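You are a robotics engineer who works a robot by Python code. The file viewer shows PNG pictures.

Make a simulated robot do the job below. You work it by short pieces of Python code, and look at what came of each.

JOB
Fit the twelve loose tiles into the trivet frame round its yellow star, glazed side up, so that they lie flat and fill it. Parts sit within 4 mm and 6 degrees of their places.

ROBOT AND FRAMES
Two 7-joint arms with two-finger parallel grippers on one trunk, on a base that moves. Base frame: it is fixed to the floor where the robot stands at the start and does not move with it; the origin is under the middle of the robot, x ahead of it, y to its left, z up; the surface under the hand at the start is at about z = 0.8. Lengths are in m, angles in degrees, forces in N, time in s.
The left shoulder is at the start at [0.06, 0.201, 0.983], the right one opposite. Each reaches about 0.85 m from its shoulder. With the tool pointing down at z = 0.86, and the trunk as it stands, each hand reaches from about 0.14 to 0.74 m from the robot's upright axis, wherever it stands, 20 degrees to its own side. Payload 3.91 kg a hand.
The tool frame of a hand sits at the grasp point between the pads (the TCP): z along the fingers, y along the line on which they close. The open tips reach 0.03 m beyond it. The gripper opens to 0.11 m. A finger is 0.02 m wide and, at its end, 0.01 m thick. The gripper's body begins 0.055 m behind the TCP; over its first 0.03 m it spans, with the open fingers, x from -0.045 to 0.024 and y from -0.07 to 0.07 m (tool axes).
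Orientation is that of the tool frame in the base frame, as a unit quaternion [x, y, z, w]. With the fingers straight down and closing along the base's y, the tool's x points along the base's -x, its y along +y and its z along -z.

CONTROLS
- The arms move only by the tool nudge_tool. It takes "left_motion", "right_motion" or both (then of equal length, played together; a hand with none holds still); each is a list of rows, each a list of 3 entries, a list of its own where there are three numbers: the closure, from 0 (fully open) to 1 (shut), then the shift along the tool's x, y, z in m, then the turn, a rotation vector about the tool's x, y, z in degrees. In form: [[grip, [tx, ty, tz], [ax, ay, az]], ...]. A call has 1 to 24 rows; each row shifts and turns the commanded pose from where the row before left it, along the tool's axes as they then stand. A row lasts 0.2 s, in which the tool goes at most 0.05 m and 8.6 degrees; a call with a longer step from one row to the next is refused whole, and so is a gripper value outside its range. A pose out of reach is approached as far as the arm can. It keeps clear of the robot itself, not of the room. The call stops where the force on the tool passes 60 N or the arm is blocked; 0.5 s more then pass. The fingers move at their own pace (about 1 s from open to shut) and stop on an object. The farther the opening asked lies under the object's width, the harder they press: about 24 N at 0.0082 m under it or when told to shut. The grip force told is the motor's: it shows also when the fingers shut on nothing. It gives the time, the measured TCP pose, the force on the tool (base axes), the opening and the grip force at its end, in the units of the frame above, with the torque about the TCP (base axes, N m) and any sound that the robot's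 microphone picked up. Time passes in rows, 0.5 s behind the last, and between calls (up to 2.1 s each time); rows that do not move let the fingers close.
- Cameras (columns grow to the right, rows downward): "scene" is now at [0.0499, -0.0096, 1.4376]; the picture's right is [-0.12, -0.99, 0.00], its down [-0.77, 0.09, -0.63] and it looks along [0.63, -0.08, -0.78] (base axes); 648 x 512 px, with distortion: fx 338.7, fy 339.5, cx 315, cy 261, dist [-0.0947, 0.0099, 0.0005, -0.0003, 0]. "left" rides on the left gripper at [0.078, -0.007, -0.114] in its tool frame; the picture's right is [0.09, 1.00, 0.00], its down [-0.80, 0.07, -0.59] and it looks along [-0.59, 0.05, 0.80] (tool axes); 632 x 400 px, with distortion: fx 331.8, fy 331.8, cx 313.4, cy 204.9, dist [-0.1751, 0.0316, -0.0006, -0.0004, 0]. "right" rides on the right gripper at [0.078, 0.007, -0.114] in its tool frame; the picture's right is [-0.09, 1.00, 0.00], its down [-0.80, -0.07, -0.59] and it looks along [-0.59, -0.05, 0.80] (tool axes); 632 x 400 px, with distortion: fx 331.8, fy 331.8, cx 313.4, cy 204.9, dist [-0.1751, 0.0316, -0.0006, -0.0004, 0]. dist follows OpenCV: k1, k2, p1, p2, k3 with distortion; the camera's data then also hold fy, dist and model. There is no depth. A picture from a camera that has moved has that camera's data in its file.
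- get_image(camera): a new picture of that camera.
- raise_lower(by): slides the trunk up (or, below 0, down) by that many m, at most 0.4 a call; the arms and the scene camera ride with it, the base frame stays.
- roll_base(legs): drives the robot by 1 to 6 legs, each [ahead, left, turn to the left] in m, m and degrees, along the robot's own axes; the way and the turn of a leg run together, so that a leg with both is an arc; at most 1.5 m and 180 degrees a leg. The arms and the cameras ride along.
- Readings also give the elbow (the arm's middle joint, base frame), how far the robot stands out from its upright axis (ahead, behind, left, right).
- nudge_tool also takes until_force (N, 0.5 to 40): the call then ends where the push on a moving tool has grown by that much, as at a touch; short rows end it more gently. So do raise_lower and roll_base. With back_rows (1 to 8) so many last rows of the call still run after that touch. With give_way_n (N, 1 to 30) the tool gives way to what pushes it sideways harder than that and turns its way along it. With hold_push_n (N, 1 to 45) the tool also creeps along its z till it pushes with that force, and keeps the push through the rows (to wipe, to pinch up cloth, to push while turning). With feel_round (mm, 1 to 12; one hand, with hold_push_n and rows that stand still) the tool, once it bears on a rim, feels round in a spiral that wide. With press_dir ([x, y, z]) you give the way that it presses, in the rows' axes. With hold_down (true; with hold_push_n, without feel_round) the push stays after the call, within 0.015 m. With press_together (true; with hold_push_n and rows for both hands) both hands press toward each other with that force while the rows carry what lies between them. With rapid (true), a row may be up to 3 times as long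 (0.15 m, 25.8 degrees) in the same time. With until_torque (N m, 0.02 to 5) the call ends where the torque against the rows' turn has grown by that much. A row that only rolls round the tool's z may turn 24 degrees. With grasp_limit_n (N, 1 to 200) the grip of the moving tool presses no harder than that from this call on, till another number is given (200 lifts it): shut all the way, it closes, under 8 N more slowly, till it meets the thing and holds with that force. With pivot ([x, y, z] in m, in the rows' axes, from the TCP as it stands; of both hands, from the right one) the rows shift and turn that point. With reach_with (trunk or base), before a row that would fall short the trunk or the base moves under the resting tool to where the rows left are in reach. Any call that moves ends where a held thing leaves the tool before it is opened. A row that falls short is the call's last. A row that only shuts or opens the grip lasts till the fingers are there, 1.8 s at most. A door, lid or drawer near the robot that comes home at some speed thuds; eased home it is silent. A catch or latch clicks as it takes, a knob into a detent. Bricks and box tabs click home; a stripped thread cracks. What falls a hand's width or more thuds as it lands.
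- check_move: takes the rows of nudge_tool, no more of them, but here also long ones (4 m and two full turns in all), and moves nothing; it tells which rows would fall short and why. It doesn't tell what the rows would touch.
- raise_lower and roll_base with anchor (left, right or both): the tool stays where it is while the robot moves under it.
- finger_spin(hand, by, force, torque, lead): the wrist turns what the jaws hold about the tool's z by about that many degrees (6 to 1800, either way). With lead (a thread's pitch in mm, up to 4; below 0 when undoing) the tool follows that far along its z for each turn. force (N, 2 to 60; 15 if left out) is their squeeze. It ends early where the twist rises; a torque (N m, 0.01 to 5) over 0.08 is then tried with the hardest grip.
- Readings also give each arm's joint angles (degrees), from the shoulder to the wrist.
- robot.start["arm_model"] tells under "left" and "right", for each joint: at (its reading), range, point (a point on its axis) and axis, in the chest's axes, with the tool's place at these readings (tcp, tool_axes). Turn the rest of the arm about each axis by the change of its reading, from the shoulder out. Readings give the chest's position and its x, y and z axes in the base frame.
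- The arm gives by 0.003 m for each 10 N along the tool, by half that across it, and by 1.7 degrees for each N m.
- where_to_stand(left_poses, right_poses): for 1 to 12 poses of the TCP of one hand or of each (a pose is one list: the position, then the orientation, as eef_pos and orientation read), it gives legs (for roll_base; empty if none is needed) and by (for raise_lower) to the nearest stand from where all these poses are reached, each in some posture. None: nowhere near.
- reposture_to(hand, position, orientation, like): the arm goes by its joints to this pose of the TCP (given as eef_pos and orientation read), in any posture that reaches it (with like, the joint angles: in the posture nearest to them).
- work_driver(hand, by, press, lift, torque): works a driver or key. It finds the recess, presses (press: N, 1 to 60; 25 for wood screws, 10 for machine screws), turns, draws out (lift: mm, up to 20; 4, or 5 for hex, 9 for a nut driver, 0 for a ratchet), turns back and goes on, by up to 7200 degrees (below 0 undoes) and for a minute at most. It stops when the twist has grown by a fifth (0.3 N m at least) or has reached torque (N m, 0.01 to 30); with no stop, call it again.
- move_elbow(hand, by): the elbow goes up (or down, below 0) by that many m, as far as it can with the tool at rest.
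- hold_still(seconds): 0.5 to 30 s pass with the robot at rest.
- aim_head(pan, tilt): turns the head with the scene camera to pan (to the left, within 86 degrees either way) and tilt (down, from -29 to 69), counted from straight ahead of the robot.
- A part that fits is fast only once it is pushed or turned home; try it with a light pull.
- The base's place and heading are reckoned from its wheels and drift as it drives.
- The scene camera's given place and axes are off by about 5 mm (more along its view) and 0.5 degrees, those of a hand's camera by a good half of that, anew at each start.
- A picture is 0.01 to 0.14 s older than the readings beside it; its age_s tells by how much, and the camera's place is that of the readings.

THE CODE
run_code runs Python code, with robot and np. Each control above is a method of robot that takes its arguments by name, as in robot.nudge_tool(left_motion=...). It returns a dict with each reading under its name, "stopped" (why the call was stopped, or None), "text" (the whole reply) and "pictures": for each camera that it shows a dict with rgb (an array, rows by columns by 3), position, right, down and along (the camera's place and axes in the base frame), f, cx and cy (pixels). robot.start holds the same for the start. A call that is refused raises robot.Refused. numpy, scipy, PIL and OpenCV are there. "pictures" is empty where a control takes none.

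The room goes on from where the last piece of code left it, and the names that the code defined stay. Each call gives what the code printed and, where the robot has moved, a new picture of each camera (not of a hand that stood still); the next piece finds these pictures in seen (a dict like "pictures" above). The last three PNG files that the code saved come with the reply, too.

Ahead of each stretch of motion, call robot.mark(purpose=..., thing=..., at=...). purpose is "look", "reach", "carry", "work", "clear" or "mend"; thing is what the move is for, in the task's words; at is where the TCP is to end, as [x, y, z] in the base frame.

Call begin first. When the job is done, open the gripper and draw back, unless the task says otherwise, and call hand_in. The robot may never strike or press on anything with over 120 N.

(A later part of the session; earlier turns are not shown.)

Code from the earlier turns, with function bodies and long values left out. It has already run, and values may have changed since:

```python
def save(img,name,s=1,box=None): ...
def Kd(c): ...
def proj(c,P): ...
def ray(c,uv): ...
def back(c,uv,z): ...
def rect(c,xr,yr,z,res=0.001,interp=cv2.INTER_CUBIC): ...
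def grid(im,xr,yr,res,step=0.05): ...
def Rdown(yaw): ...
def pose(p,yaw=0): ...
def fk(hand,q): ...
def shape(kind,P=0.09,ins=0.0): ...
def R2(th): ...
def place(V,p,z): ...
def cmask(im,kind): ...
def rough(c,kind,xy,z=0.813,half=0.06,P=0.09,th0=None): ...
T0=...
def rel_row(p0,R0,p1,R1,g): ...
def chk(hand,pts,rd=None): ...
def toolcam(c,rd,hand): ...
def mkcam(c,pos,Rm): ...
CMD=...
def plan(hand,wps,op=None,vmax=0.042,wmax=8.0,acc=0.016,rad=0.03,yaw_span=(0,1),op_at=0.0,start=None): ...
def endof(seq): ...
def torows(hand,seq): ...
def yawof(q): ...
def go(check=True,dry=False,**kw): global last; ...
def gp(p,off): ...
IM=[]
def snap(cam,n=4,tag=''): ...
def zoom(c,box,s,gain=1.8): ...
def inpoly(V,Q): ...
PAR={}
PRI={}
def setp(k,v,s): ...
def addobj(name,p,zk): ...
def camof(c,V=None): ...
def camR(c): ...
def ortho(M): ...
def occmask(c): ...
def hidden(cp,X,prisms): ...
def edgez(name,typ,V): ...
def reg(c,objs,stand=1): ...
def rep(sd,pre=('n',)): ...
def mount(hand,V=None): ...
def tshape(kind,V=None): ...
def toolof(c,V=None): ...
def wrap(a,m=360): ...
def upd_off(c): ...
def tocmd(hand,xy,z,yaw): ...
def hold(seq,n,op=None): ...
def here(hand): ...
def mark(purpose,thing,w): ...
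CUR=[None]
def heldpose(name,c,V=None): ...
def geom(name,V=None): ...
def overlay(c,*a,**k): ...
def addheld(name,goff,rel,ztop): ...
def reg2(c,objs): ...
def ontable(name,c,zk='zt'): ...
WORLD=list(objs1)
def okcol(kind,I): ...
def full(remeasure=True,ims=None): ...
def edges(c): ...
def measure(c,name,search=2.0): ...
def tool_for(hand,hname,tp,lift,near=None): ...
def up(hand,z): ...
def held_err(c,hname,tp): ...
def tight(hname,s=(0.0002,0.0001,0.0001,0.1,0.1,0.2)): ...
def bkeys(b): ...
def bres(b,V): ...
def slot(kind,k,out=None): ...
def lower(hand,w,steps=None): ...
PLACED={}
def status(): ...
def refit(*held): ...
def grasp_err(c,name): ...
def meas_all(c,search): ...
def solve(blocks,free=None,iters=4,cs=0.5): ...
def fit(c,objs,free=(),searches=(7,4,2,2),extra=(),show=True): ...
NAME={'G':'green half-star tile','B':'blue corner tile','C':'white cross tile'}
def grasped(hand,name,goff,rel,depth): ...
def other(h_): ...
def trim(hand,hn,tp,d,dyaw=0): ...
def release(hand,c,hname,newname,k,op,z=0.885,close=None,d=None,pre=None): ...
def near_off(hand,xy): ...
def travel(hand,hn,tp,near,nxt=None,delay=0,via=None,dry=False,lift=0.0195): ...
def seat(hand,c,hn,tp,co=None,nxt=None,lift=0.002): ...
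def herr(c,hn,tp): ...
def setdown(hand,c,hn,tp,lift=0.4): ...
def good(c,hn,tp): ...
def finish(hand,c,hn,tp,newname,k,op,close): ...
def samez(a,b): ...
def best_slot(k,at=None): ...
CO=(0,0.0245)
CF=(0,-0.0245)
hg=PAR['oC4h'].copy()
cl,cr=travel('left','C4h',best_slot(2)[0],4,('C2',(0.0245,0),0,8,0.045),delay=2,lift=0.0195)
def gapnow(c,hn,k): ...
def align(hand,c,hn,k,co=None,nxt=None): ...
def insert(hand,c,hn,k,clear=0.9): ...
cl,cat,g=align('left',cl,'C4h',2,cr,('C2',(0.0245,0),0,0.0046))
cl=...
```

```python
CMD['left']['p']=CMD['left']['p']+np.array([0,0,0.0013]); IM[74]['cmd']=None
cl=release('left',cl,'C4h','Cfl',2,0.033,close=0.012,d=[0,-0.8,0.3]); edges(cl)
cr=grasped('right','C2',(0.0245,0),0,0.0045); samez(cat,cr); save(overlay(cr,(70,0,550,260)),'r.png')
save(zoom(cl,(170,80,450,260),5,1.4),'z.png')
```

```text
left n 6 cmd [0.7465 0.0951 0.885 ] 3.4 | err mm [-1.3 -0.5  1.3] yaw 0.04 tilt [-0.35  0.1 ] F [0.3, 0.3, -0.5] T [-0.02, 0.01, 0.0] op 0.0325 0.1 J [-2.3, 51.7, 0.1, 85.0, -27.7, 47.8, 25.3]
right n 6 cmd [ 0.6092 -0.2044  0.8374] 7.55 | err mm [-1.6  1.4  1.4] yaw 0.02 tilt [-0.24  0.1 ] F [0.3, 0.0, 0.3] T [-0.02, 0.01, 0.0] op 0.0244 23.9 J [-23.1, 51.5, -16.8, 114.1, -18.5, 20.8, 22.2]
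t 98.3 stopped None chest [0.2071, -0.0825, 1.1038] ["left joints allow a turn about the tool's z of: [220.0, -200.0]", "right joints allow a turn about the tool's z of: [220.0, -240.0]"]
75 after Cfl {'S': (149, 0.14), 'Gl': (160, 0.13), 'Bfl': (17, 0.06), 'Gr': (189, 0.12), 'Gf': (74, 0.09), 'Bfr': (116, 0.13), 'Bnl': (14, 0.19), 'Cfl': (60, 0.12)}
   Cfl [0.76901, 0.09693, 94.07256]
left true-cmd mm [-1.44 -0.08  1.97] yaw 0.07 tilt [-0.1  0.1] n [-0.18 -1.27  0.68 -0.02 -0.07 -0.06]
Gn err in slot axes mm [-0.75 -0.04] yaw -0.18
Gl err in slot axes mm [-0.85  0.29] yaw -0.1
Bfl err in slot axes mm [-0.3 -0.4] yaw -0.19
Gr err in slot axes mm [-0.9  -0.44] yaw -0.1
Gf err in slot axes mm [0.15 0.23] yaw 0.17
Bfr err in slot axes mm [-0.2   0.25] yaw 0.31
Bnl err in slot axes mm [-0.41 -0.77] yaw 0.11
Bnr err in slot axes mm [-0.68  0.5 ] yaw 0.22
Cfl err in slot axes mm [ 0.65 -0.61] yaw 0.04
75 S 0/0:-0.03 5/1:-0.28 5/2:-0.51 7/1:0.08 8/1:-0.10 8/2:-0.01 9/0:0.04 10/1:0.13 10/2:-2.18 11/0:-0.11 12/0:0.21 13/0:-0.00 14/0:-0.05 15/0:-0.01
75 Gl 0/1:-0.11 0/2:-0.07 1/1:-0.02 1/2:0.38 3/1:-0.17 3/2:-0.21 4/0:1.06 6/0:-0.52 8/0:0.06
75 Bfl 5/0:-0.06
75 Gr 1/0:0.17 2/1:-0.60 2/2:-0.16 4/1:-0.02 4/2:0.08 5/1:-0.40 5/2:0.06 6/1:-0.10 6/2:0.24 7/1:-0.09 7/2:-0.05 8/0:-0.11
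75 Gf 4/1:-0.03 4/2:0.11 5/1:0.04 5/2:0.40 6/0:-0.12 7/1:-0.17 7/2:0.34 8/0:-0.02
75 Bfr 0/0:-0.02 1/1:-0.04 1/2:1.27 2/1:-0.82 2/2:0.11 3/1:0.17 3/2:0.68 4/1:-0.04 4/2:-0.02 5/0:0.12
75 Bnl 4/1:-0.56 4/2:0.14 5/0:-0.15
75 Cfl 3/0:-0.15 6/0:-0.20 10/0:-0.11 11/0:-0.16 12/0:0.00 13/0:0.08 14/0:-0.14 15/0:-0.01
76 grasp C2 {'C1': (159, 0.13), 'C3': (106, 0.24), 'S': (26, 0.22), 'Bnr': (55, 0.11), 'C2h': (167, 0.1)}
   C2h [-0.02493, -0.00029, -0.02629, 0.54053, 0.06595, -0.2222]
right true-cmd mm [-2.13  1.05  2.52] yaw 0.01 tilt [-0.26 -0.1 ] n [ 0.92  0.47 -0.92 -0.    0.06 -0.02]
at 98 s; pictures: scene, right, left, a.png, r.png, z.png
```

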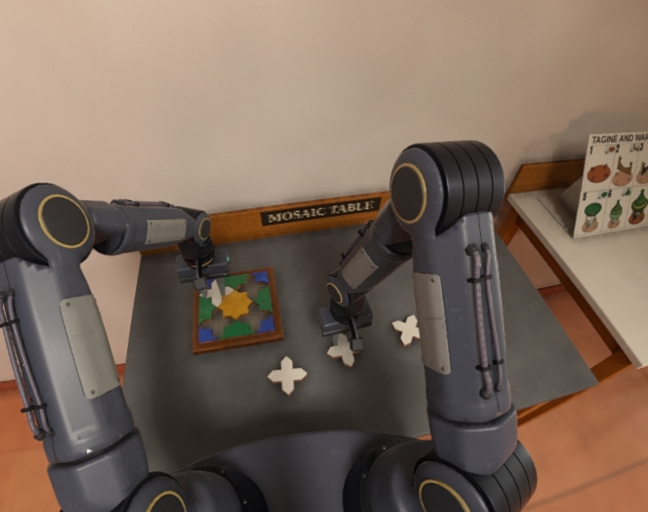

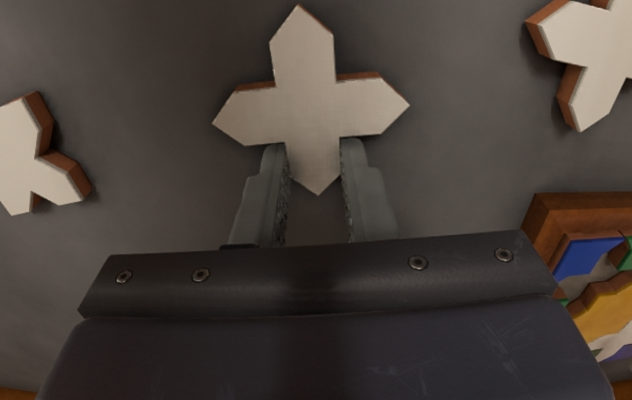

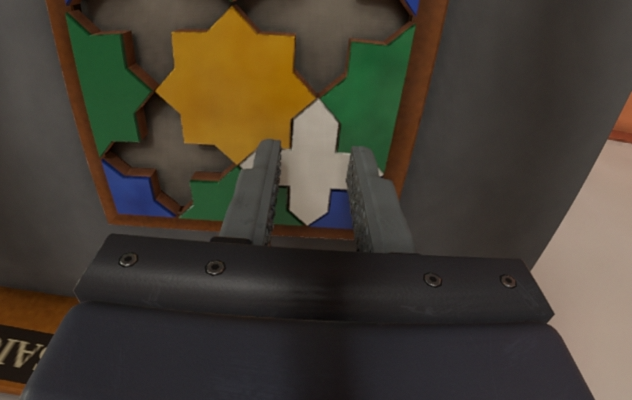

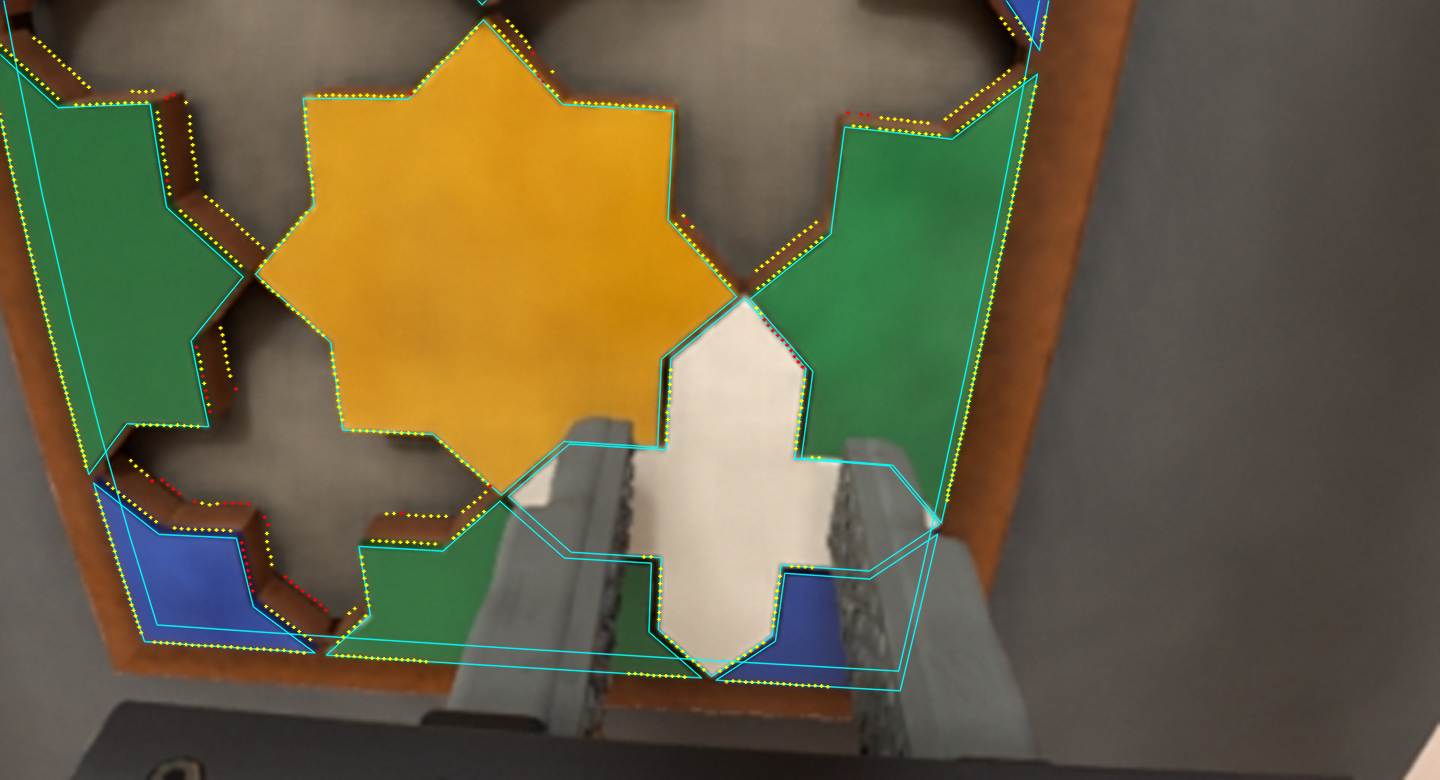

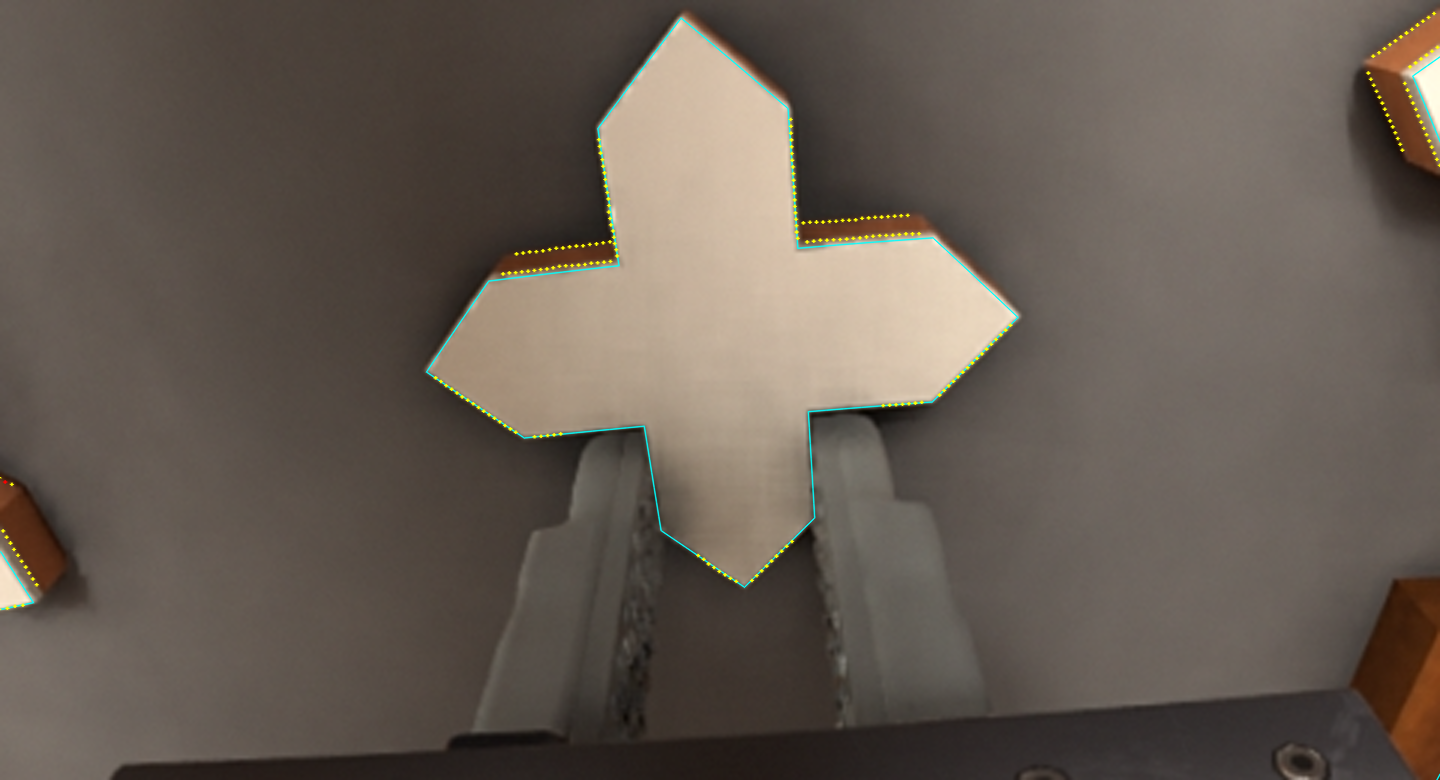

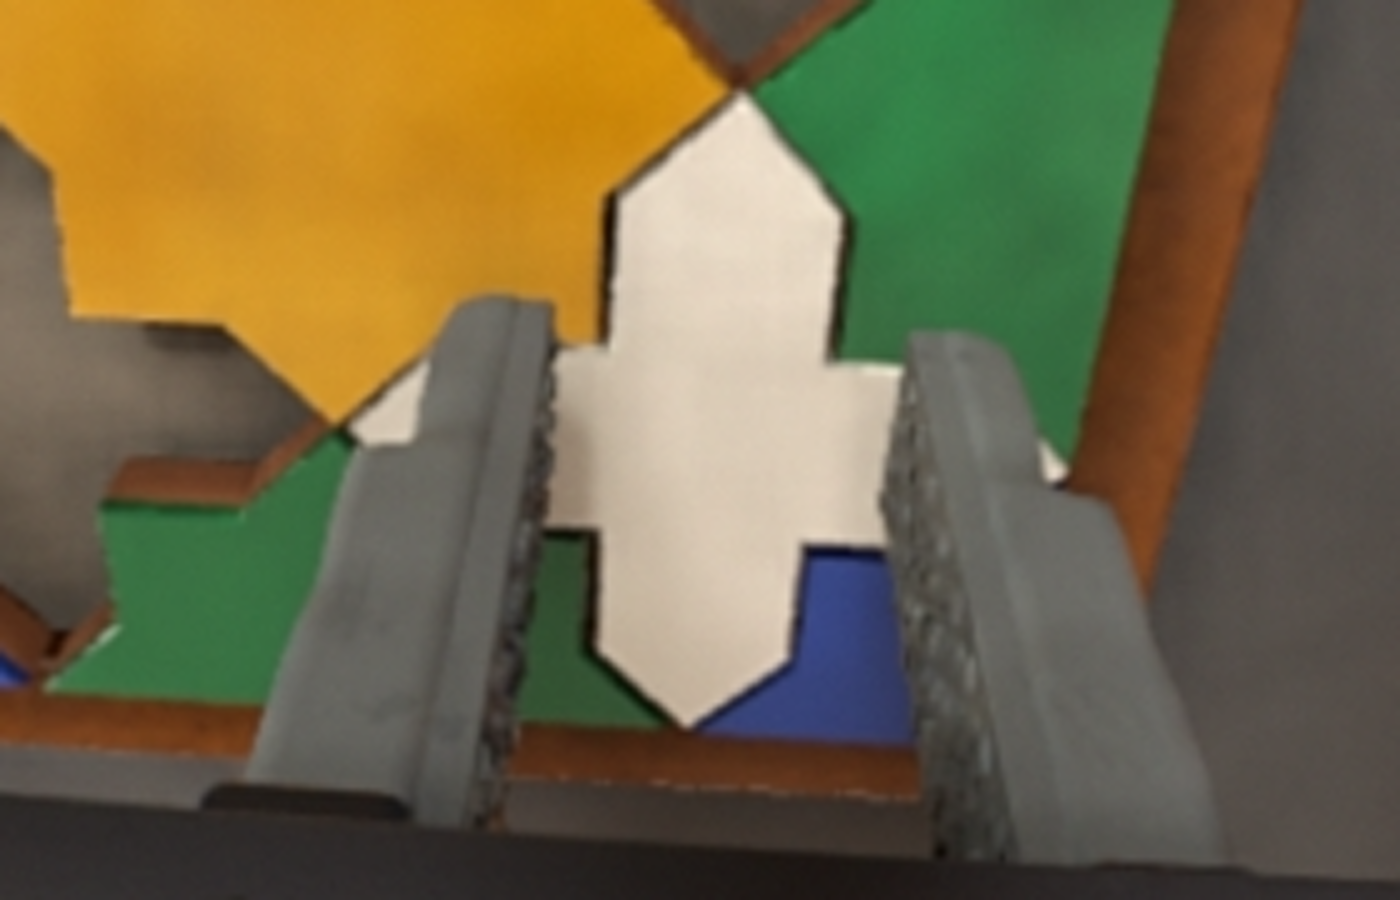

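```python
refit('C2h'); tight('C2h',(0.0003,0.0002,0.0003,0.2,0.2,0.6)); hg=PAR['oC2h'].copy()
tp=best_slot(1)[0]; near_off('right',tp); w=tool_for('right','C2h',tp,0.0195,near=4)
mark('carry',NAME['C'],w)
go(left=plan('left',[[0.55,0.30,0.98,3.4]],op=0.11),right=hold(here('right')+plan('right',[up('right',0.89),[*w[:2],0.89],w],rad=0.025),3))
cr=snap('right',2,'hover slot C2'); fit(cr,WORLD+['C2h'],['C2h']); held_err(cr,'C2h',tp); save(overlay(cr,(70,0,550,260)),'c.png')
print((PAR['oC2h']-hg)*[1e3,1e3,1e3,1,1,1]); edges(cr)
```

```text
{'P': [89.77], 'ins': [0.57, 0.59], 'fr': [90.66, 8.68], 'zs': [825.68], 'zt': [813.74], 'th': [12.91]}
C2h [-24.94  -0.29 -26.27   0.54   0.07  -0.22]
left n 15 cmd [0.55 0.3  0.98] 3.4 | err mm [-2.6  1.4  2.2] yaw 0.04 tilt [-0.34 -0.01] F [0.6, 0.1, -0.5] T [0.02, -0.01, -0.02] op 0.1098 0.1 J [22.9, 11.5, -4.1, 115.9, -24.1, 46.1, -7.6]
right n 15 cmd [0.8016 0.0068 0.8703] 3.7 | err mm [-1.9  1.2  1.6] yaw -0.04 tilt [-0.11 -0.  ] F [-0.1, -0.4, -0.7] T [0.02, -0.01, -0.02] op 0.0244 23.7 J [-29.5, 81.9, -9.3, 41.8, -9.2, 66.1, 28.3]
t 102.1 stopped None chest [0.2079, -0.0817, 1.1039] ["left joints allow a turn about the tool's z of: [170.0, -260.0]", "right joints allow a turn about the tool's z of: [160.0, -210.0]"]
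77 hover slot C2 {'S': (78, 0.12), 'Gl': (65, 0.06), 'Bfl': (61, 0.11), 'Gr': (64, 0.13), 'Gf': (54, 0.11), 'Bfr': (17, 0.1), 'Cfl': (120, 0.08), 'C2h': (171, 0.08)}
   C2h [-0.02499, -0.00026, -0.02618, 0.47764, 0.01569, -0.18551]
right true-cmd mm [-1.45  0.44  2.34] yaw 0.09 tilt [-0.26 -0.17] n [ 2.27  0.78 -0.48 -0.06  0.05  0.04]
held - slot mm [-0.89 -1.42 20.87] yaw 0.05 tilt [0.07 0.14]
[-0.0517  0.0347  0.0933 -0.0582 -0.0542  0.038 ]
77 S 0/0:-0.03 1/0:-0.29 2/0:1.71 3/0:-0.13 13/0:-0.07 15/0:0.02
77 Gl 6/0:0.58 8/0:0.04
77 Bfl 0/0:0.06 5/0:-0.07
77 Gr 0/0:1.69 1/0:-0.09 8/0:0.07
77 Gf 1/0:-0.13 8/0:0.08
77 Bfr 5/0:-0.03
77 Cfl 0/0:0.00 1/0:-0.02 3/0:-0.02 4/0:-0.12 9/0:-0.12 10/0:0.03 12/0:-0.29 13/0:0.07 14/0:-0.01 15/0:-0.14
77 C2h 0/0:0.05 1/0:0.05 3/0:-0.08 4/0:-0.02 6/1:-0.19 6/2:0.06 7/0:0.12 10/0:0.07 11/1:-0.11 11/2:0.08 13/0:0.00 14/0:-0.09
at 102 s; pictures: scene, right, left, c.png
```

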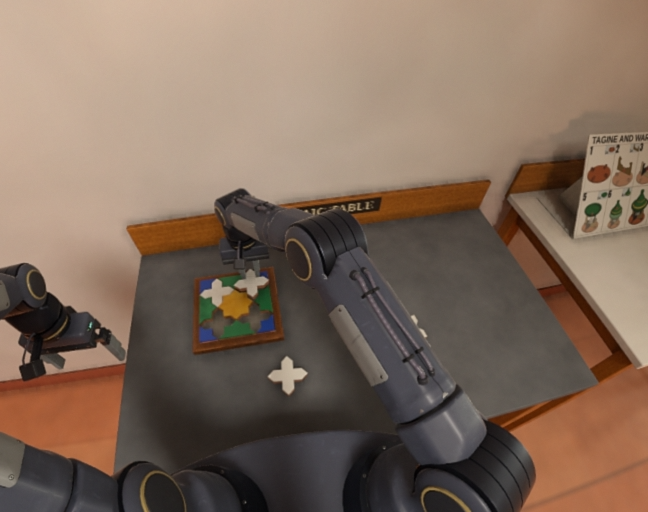

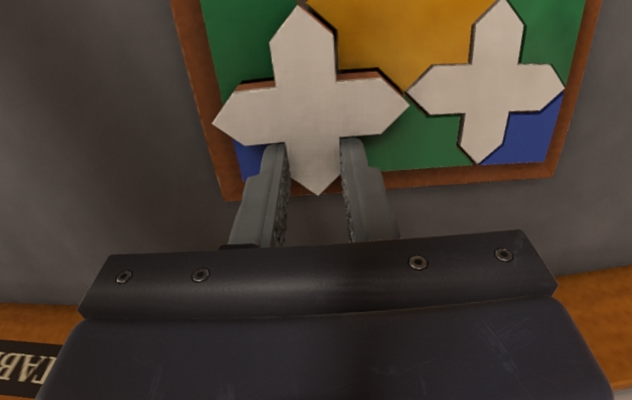

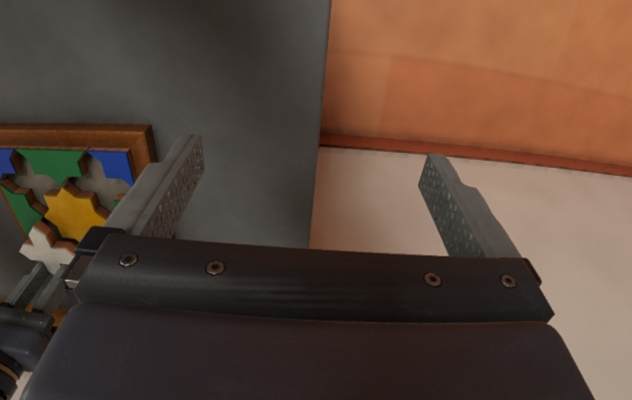

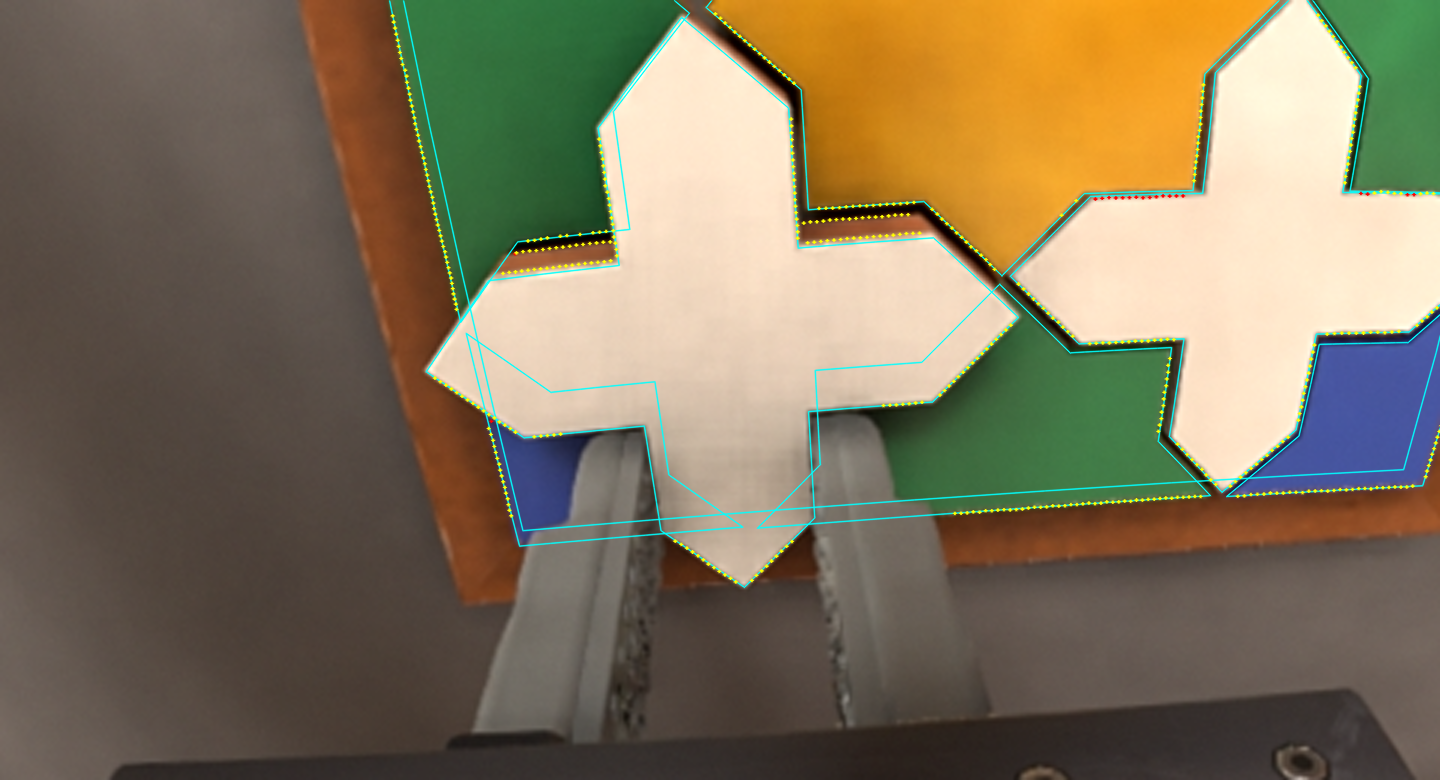

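```python
cr,_,g=align('right',cr,'C2h',1)
if g>0.1: cr=insert('right',cr,'C2h',1,clear=3.0)
```

```text
{'P': [89.76], 'ins': [0.56, 0.58], 'fr': [90.67, 8.7], 'zs': [825.68], 'zt': [813.75], 'th': [12.91]}
C2h [-24.95  -0.27 -26.24   0.5    0.03  -0.21]
right true-cmd mm [-1.5   0.44  2.39] yaw 0.12 tilt [-0.23 -0.17] n [ 2.17  0.75 -0.46 -0.06  0.03  0.06]
held - slot mm [-0.88 -1.42 20.85] yaw 0.1 tilt [0.02 0.12]
right n 5 cmd [0.8024 0.0081 0.8655] 3.6 | err mm [-2.6  1.4  1.5] yaw 0.07 tilt [-0.11 -0.  ] F [0.5, -0.2, -1.0] T [0.0, -0.05, -0.01] op 0.0244 24.2 J [-29.4, 82.7, -9.3, 41.3, -9.2, 65.9, 28.4]
t 103.1 stopped None chest [0.2079, -0.0817, 1.1039] ["right joints allow a turn about the tool's z of: [160.0, -210.0]"]
78 align C2h {'S': (47, 0.25), 'Gl': (68, 0.05), 'Bfl': (62, 0.1), 'Gr': (56, 0.11), 'Gf': (54, 0.11), 'Bfr': (21, 0.09), 'Cfl': (122, 0.07), 'C2h': (154, 0.08)}
   C2h [-0.02494, -0.00026, -0.02624, 0.48383, 0.03421, -0.22272]
right true-cmd mm [-2.42  0.7   1.91] yaw 0.19 tilt [-0.24 -0.21] n [ 0.35  0.73  0.43 -0.11  0.   -0.05]
held - slot mm [-1.01  0.13 15.63] yaw 0.06 tilt [0.02 0.16]
least gap mm -0.38
at 103 s; pictures: scene, right
```

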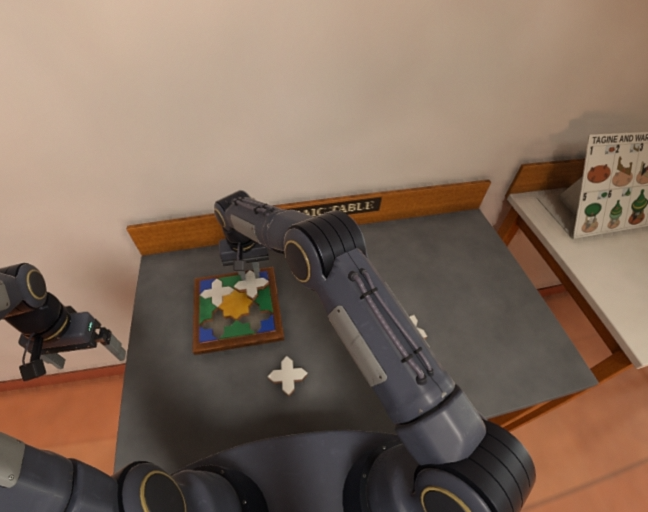

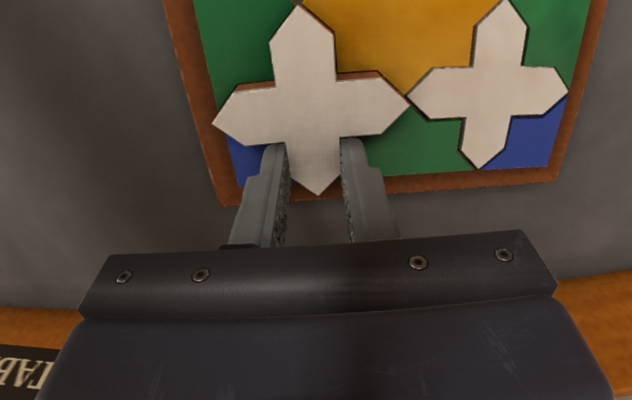

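```python
cr=trim('right','C2h',best_slot(1)[0],[0.9,-0.1,-0.4]); g=gapnow(cr,'C2h',1)
if g>0.1: cr=insert('right',cr,'C2h',1,clear=3.0)
```

```text
right n 3 cmd [0.8033 0.008  0.8651] 3.6 | err mm [-2.4  2.1  2.8] yaw 0.18 tilt [-0.11 -0.  ] F [0.0, -0.2, -0.4] T [-0.01, 0.0, 0.03] op 0.0244 24.1 J [-29.3, 82.8, -9.3, 40.9, -9.2, 66.1, 28.3]
t 103.8 stopped None chest [0.2079, -0.0817, 1.1039] ["right joints allow a turn about the tool's z of: [160.0, -210.0]"]
79 trim C2h {'S': (88, 0.21), 'Gl': (68, 0.05), 'Bfl': (62, 0.13), 'Gr': (55, 0.13), 'Gf': (55, 0.13), 'Bfr': (21, 0.05), 'Cfl': (122, 0.08), 'C2h': (171, 0.08)}
   C2h [-0.02495, -0.00025, -0.02623, 0.47901, 0.02897, -0.22462]
right true-cmd mm [-2.2   0.72  2.04] yaw 0.27 tilt [-0.3  -0.15] n [ 0.18  0.82 -0.46 -0.11  0.13  0.13]
held - slot mm [ 0.07  0.05 15.39] yaw 0.13 tilt [0.08 0.11]
least gap mm 0.56
right n 9 cmd [0.8033 0.0079 0.8565] 3.52 | err mm [-1.4  1.4  2. ] yaw 0.15 tilt [-0.11 -0.  ] F [-0.8, 0.3, -0.3] T [-0.02, -0.01, -0.01] op 0.0244 23.9 J [-29.1, 83.9, -9.3, 40.2, -9.2, 65.6, 28.3]
t 105.8 stopped None chest [0.2079, -0.0817, 1.104] ["right joints allow a turn about the tool's z of: [160.0, -210.0]"]
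80 in C2h {'S': (95, 0.21), 'Gl': (78, 0.11), 'Bfl': (64, 0.12), 'Gr': (74, 0.12), 'Gf': (59, 0.16), 'Bfr': (35, 0.17), 'Cfl': (128, 0.09), 'C2h': (139, 0.14)}
   C2h [-0.02494, -0.00026, -0.02625, 0.48512, 0.04758, -0.18526]
right true-cmd mm [-1.41  1.12  2.26] yaw 0.34 tilt [-0.35 -0.16] n [ 1.32  0.12 -1.   -0.12  0.05  0.17]
held - slot mm [0.8  0.41 6.99] yaw 0.13 tilt [0.17 0.1 ]
least gap mm -0.19
at 106 s; pictures: scene, right, s.png
```

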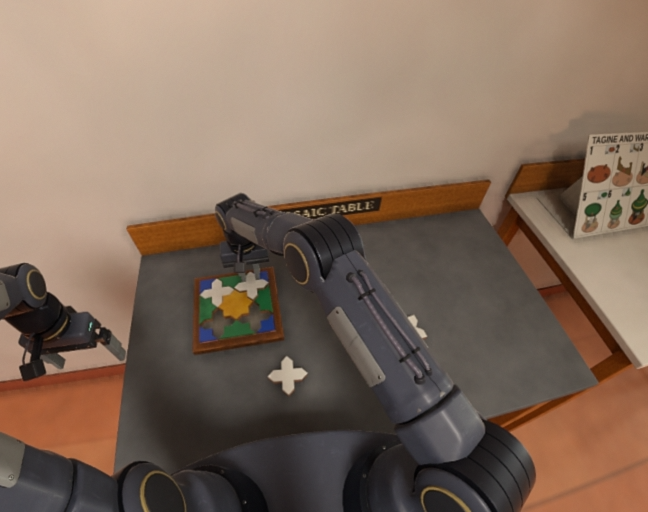

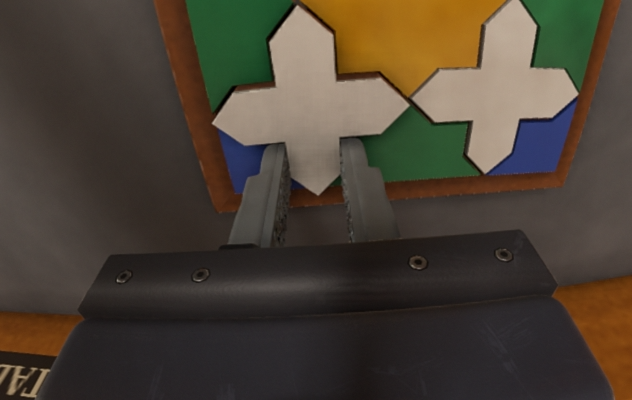

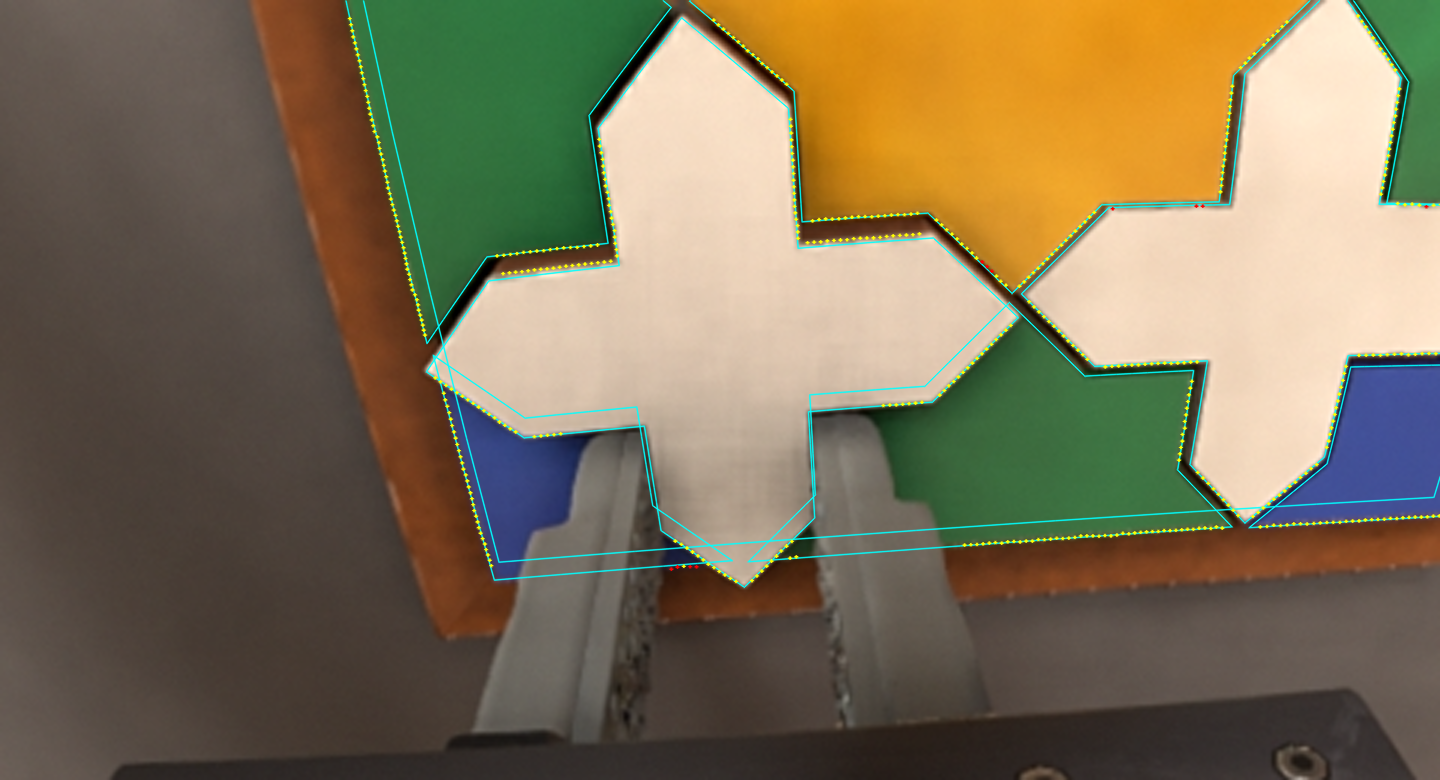

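```python
cr=release('right',cr,'C2h','Cfr',1,0.033,d=[-0.4,-0.2,-0.3]); edges(cr)
save(zoom(cr,(170,0,600,210),3,1.2),'z.png')
```

```text
right n 6 cmd [0.8029 0.0077 0.885 ] 3.52 | err mm [-1.9  1.7  0. ] yaw 0.15 tilt [-0.11 -0.  ] F [0.2, 0.3, -0.3] T [0.05, -0.02, 0.02] op 0.0329 0.0 J [-29.9, 81.0, -9.3, 41.0, -9.1, 67.9, 28.3]
t 107.8 stopped None chest [0.2079, -0.0817, 1.1039] ["right joints allow a turn about the tool's z of: [160.0, -210.0]"]
81 after Cfr {'S': (83, 1.39), 'Gl': (54, 0.09), 'Bfl': (56, 0.16), 'Gr': (87, 0.42), 'Gf': (52, 0.35), 'Bfr': (41, 1.18), 'Cfl': (108, 0.19), 'Cfr': (125, 0.14)}
   Cfr [0.77574, 0.00616, 3.8943]
right true-cmd mm [-3.7   0.31  2.39] yaw -0.22 tilt [ 0.38 -0.18] n [-1.59  0.12 -0.18 -0.   -0.69 -0.46]
Gn err in slot axes mm [-0.73 -0.04] yaw -0.17
Gl err in slot axes mm [-0.86  0.29] yaw -0.11
Bfl err in slot axes mm [-0.28 -0.41] yaw -0.2
Gr err in slot axes mm [-0.91 -0.46] yaw -0.1
Gf err in slot axes mm [0.16 0.23] yaw 0.16
Bfr err in slot axes mm [-0.23  0.28] yaw 0.33
Bnl err in slot axes mm [-0.27 -0.93] yaw 0.27
Bnr err in slot axes mm [-0.71  0.58] yaw 0.06
Cfl err in slot axes mm [ 0.72 -0.65] yaw 0.11
Cfr err in slot axes mm [-0.68  0.38] yaw -0.14
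81 S 0/0:1.76 1/0:1.55 2/0:0.27 3/0:-0.22 4/0:1.65 13/0:1.48 15/0:1.06
81 Gl 6/0:0.09 8/0:0.08
81 Bfl 0/0:0.12 5/0:0.27
81 Gr 0/0:0.73 1/0:-0.03 3/0:0.95 8/0:0.22
81 Gf 1/0:-0.47 8/0:-0.32
81 Bfr 0/0:-0.35 5/0:1.42
81 Cfl 0/0:0.04 1/0:0.01 3/0:-0.02 4/0:0.49 9/0:-0.61 10/0:-0.80 12/0:0.02 13/0:-0.16 14/0:-0.26 15/0:-0.21
81 Cfr 0/0:0.24 1/0:0.19 2/0:-0.10 3/0:-0.16 4/0:0.02 6/1:0.21 7/0:-0.02 10/0:-0.10 13/0:0.13 14/0:-0.14 15/0:-0.15
at 108 s; pictures: scene, right, a.png, z.png
```

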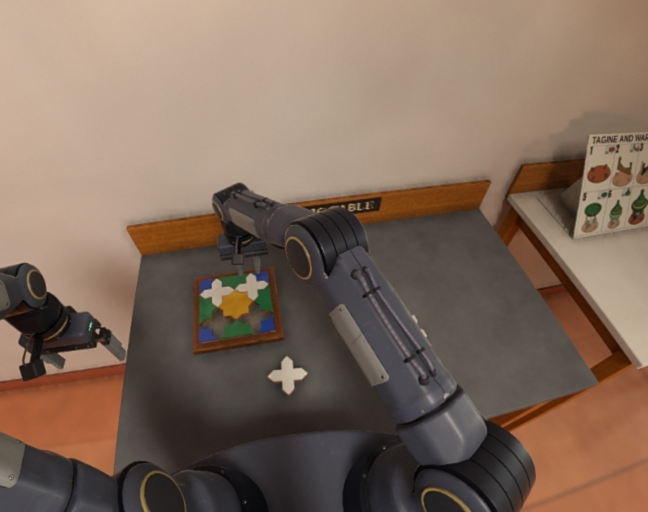

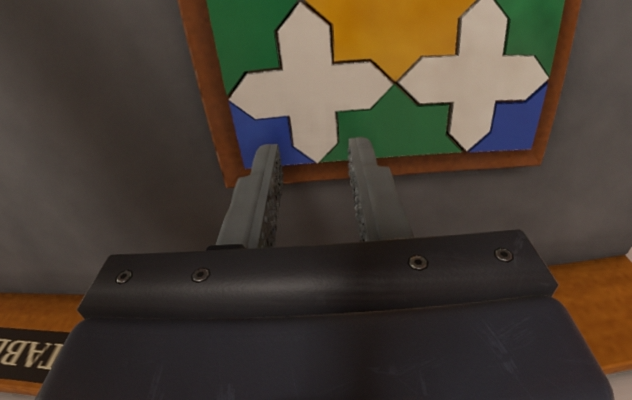

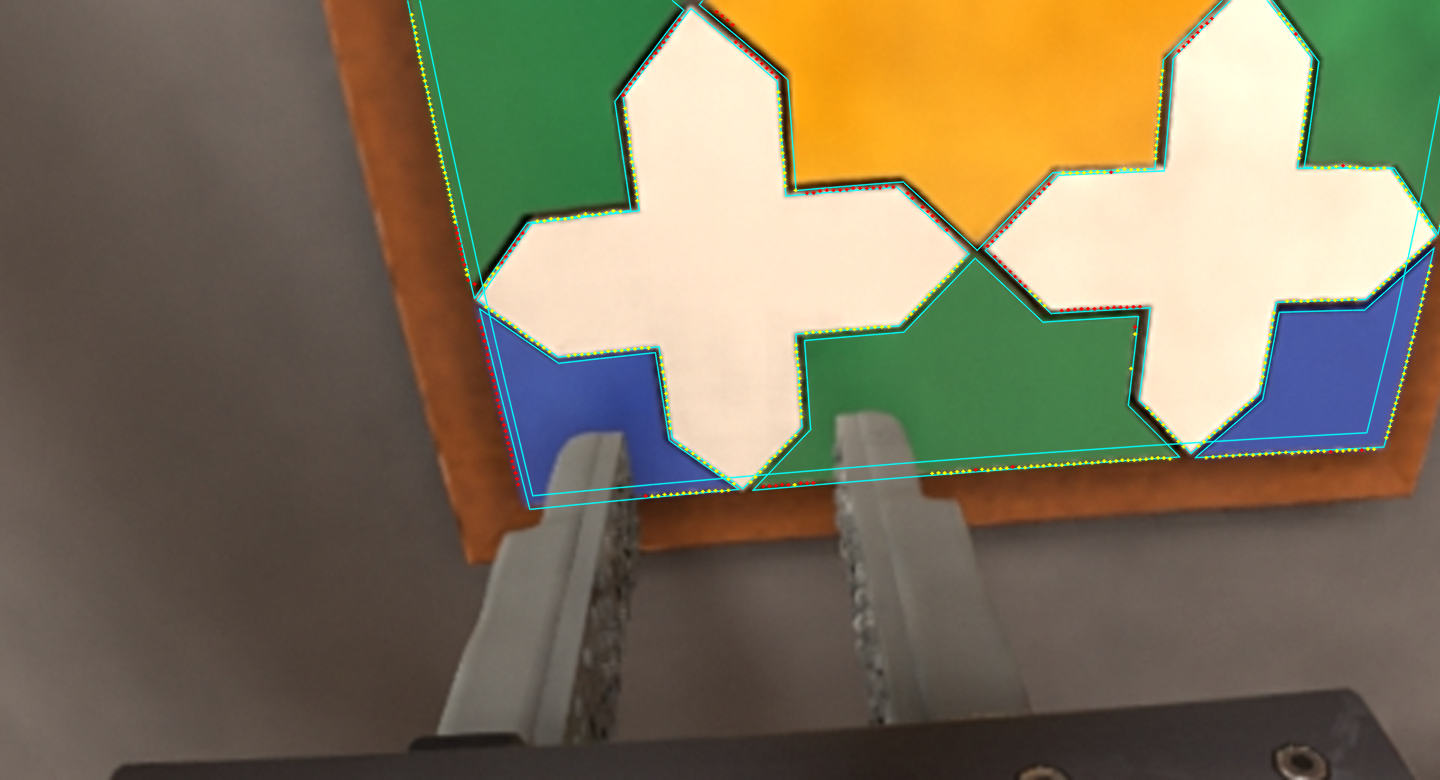

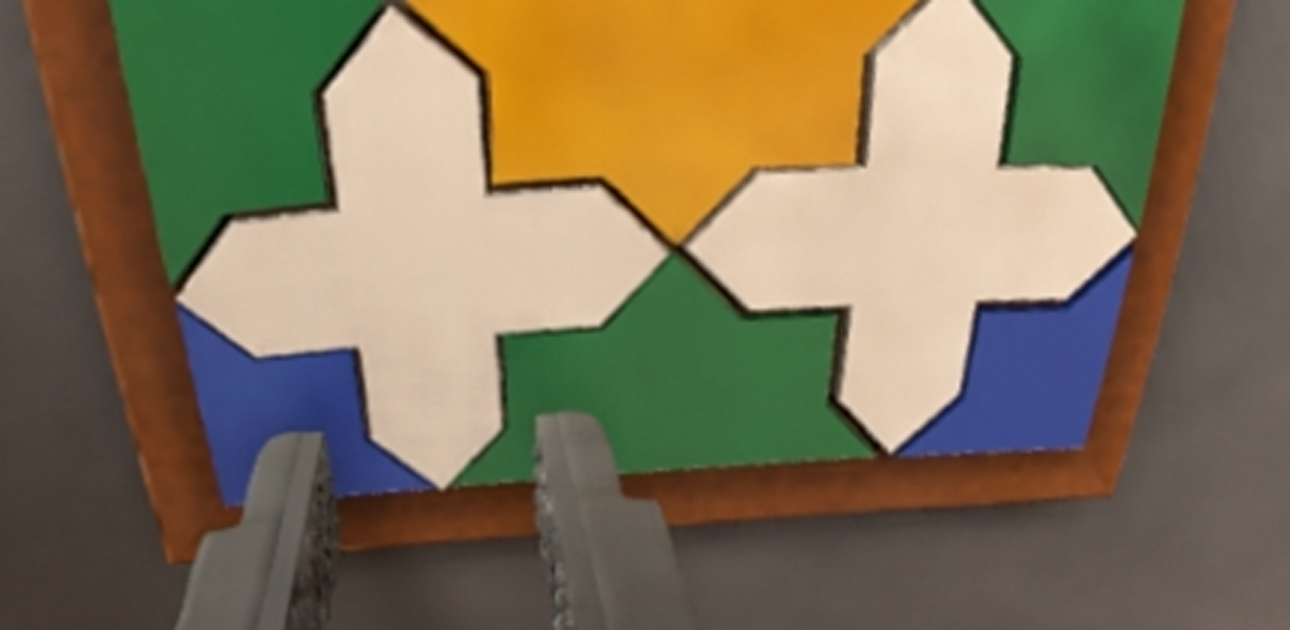

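```python
_measure2=measure
def measure(c,name,search=2.0):
    b=_measure2(c,name,search)
    if b is None or name[0]=='C': return b
    CUR[0]=c; G=geom(name); A=G[b['ei']]; B=G[(b['ei']+1)%len(G)]; E=(B-A)/np.linalg.norm(B-A,axis=1,keepdims=True)
    X=(A+(B-A)*b['t'][:,None])[:,:2]+0.004*np.c_[E[:,1],-E[:,0]]; ok=np.ones(len(X),bool)
    for k in c['objs']:
        if k in PLACED and (k[0]=='C' or name=='F'): ok&=~inpoly(place(shape(k[0],0.09,-0.001),PAR['o'+k],0),X)
    if ok.sum()<4: return None
    for k in ('ei','typ','t','uv','nr','sig'): b[k]=b[k][ok]
    return b
for i in (75,77,78,79,80): meas_all(IM[i],1.5)
IM[80]['blocks']=[]; IM[74]['blocks']=[]
PAR['n81'][:]=PAR['n79']; PAR['oCfr'][:]=PRI['oCfr'][0]
fit(cr,WORLD,['Cfr'],searches=(4,3,2,1.5)); edges(cr)
def approach(hand,nm,goff,rel,ny,op):
    xy=gp(PAR['o'+nm],goff); near_off(hand,xy); w=tocmd(hand,xy,0.865,ny+wrap(PAR['o'+nm][2]-rel-ny))
    mark('reach',NAME[nm[0]],[w[0],w[1],0.838]); go(**{hand:plan(hand,[[*w[:2],0.885],w],op=op)})
    c=snap(hand,2,'hover '+nm); fit(c,WORLD,[nm]); save(overlay(c,(70,0,550,260)),'n.png'); return c
sc=snap('scene',1,'chk')
for k in ('C1','C3'): print(k,rough(sc,'C',T0[k]))
cr=approach('right','C1',CF,90,0,0.045)
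```

```text
81 after Cfr {'Gl': (43, 0.1), 'Bfl': (58, 0.1), 'Gr': (48, 0.12), 'Gf': (50, 0.11), 'Bfr': (43, 0.28), 'Cfl': (110, 0.08), 'Cfr': (126, 0.09)}
   Cfr [0.77653, 0.00652, 4.32753]
right true-cmd mm [-1.82  0.79  1.49] yaw 0.23 tilt [-0.29 -0.12] n [ 1.61 -0.12 -0.15  0.05 -0.01 -0.01]
81 Gl 8/0:0.10
81 Bfl 0/0:0.08 5/0:-0.06
81 Gr 8/0:-0.08
81 Gf 8/0:-0.04
81 Bfr 0/0:0.67 5/0:0.22
81 Cfl 0/0:0.09 1/0:-0.17 3/0:-0.04 4/0:-0.10 9/0:-0.06 10/0:-0.10 12/0:-0.12 13/0:-0.08 14/0:-0.17 15/0:-0.07
81 Cfr 0/0:-0.01 1/0:-0.03 2/0:-0.19 3/0:0.02 4/0:0.01 7/0:-0.15 10/0:-0.10 13/0:0.06 14/0:-0.03 15/0:-0.26
C1 (np.float64(0.9606669516887559), array([ 0.5389, -0.0632, 88.5   ]))
C3 (np.float64(0.10941329104800346), array([ 0.6267, -0.391 , 27.    ]))
right n 9 cmd [ 0.5616 -0.0691  0.8631] -1.62 | err mm [-2.1  1.   0.5] yaw 0.25 tilt [0.12 0.23] F [0.3, 1.1, 0.0] T [0.0, -0.03, 0.01] op 0.0448 0.0 J [-45.0, 55.4, -14.7, 112.1, -9.6, 25.2, 46.0]
t 110.0 stopped None chest [0.2078, -0.0822, 1.1027] ["right joints allow a turn about the tool's z of: [190.0, -270.0]"]
83 hover C1 {'C1': (191, 0.1), 'Gl': (16, 0.08), 'Bnl': (57, 0.03)}
   C1 [0.536, -0.0683, 88.47708]
right true-cmd mm [-2.19  0.75  1.81] yaw 0.21 tilt [-0.03  0.08] n [ 0.49  0.74 -0.14 -0.05 -0.03 -0.02]
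at 110 s; pictures: scene, right, n.png
```

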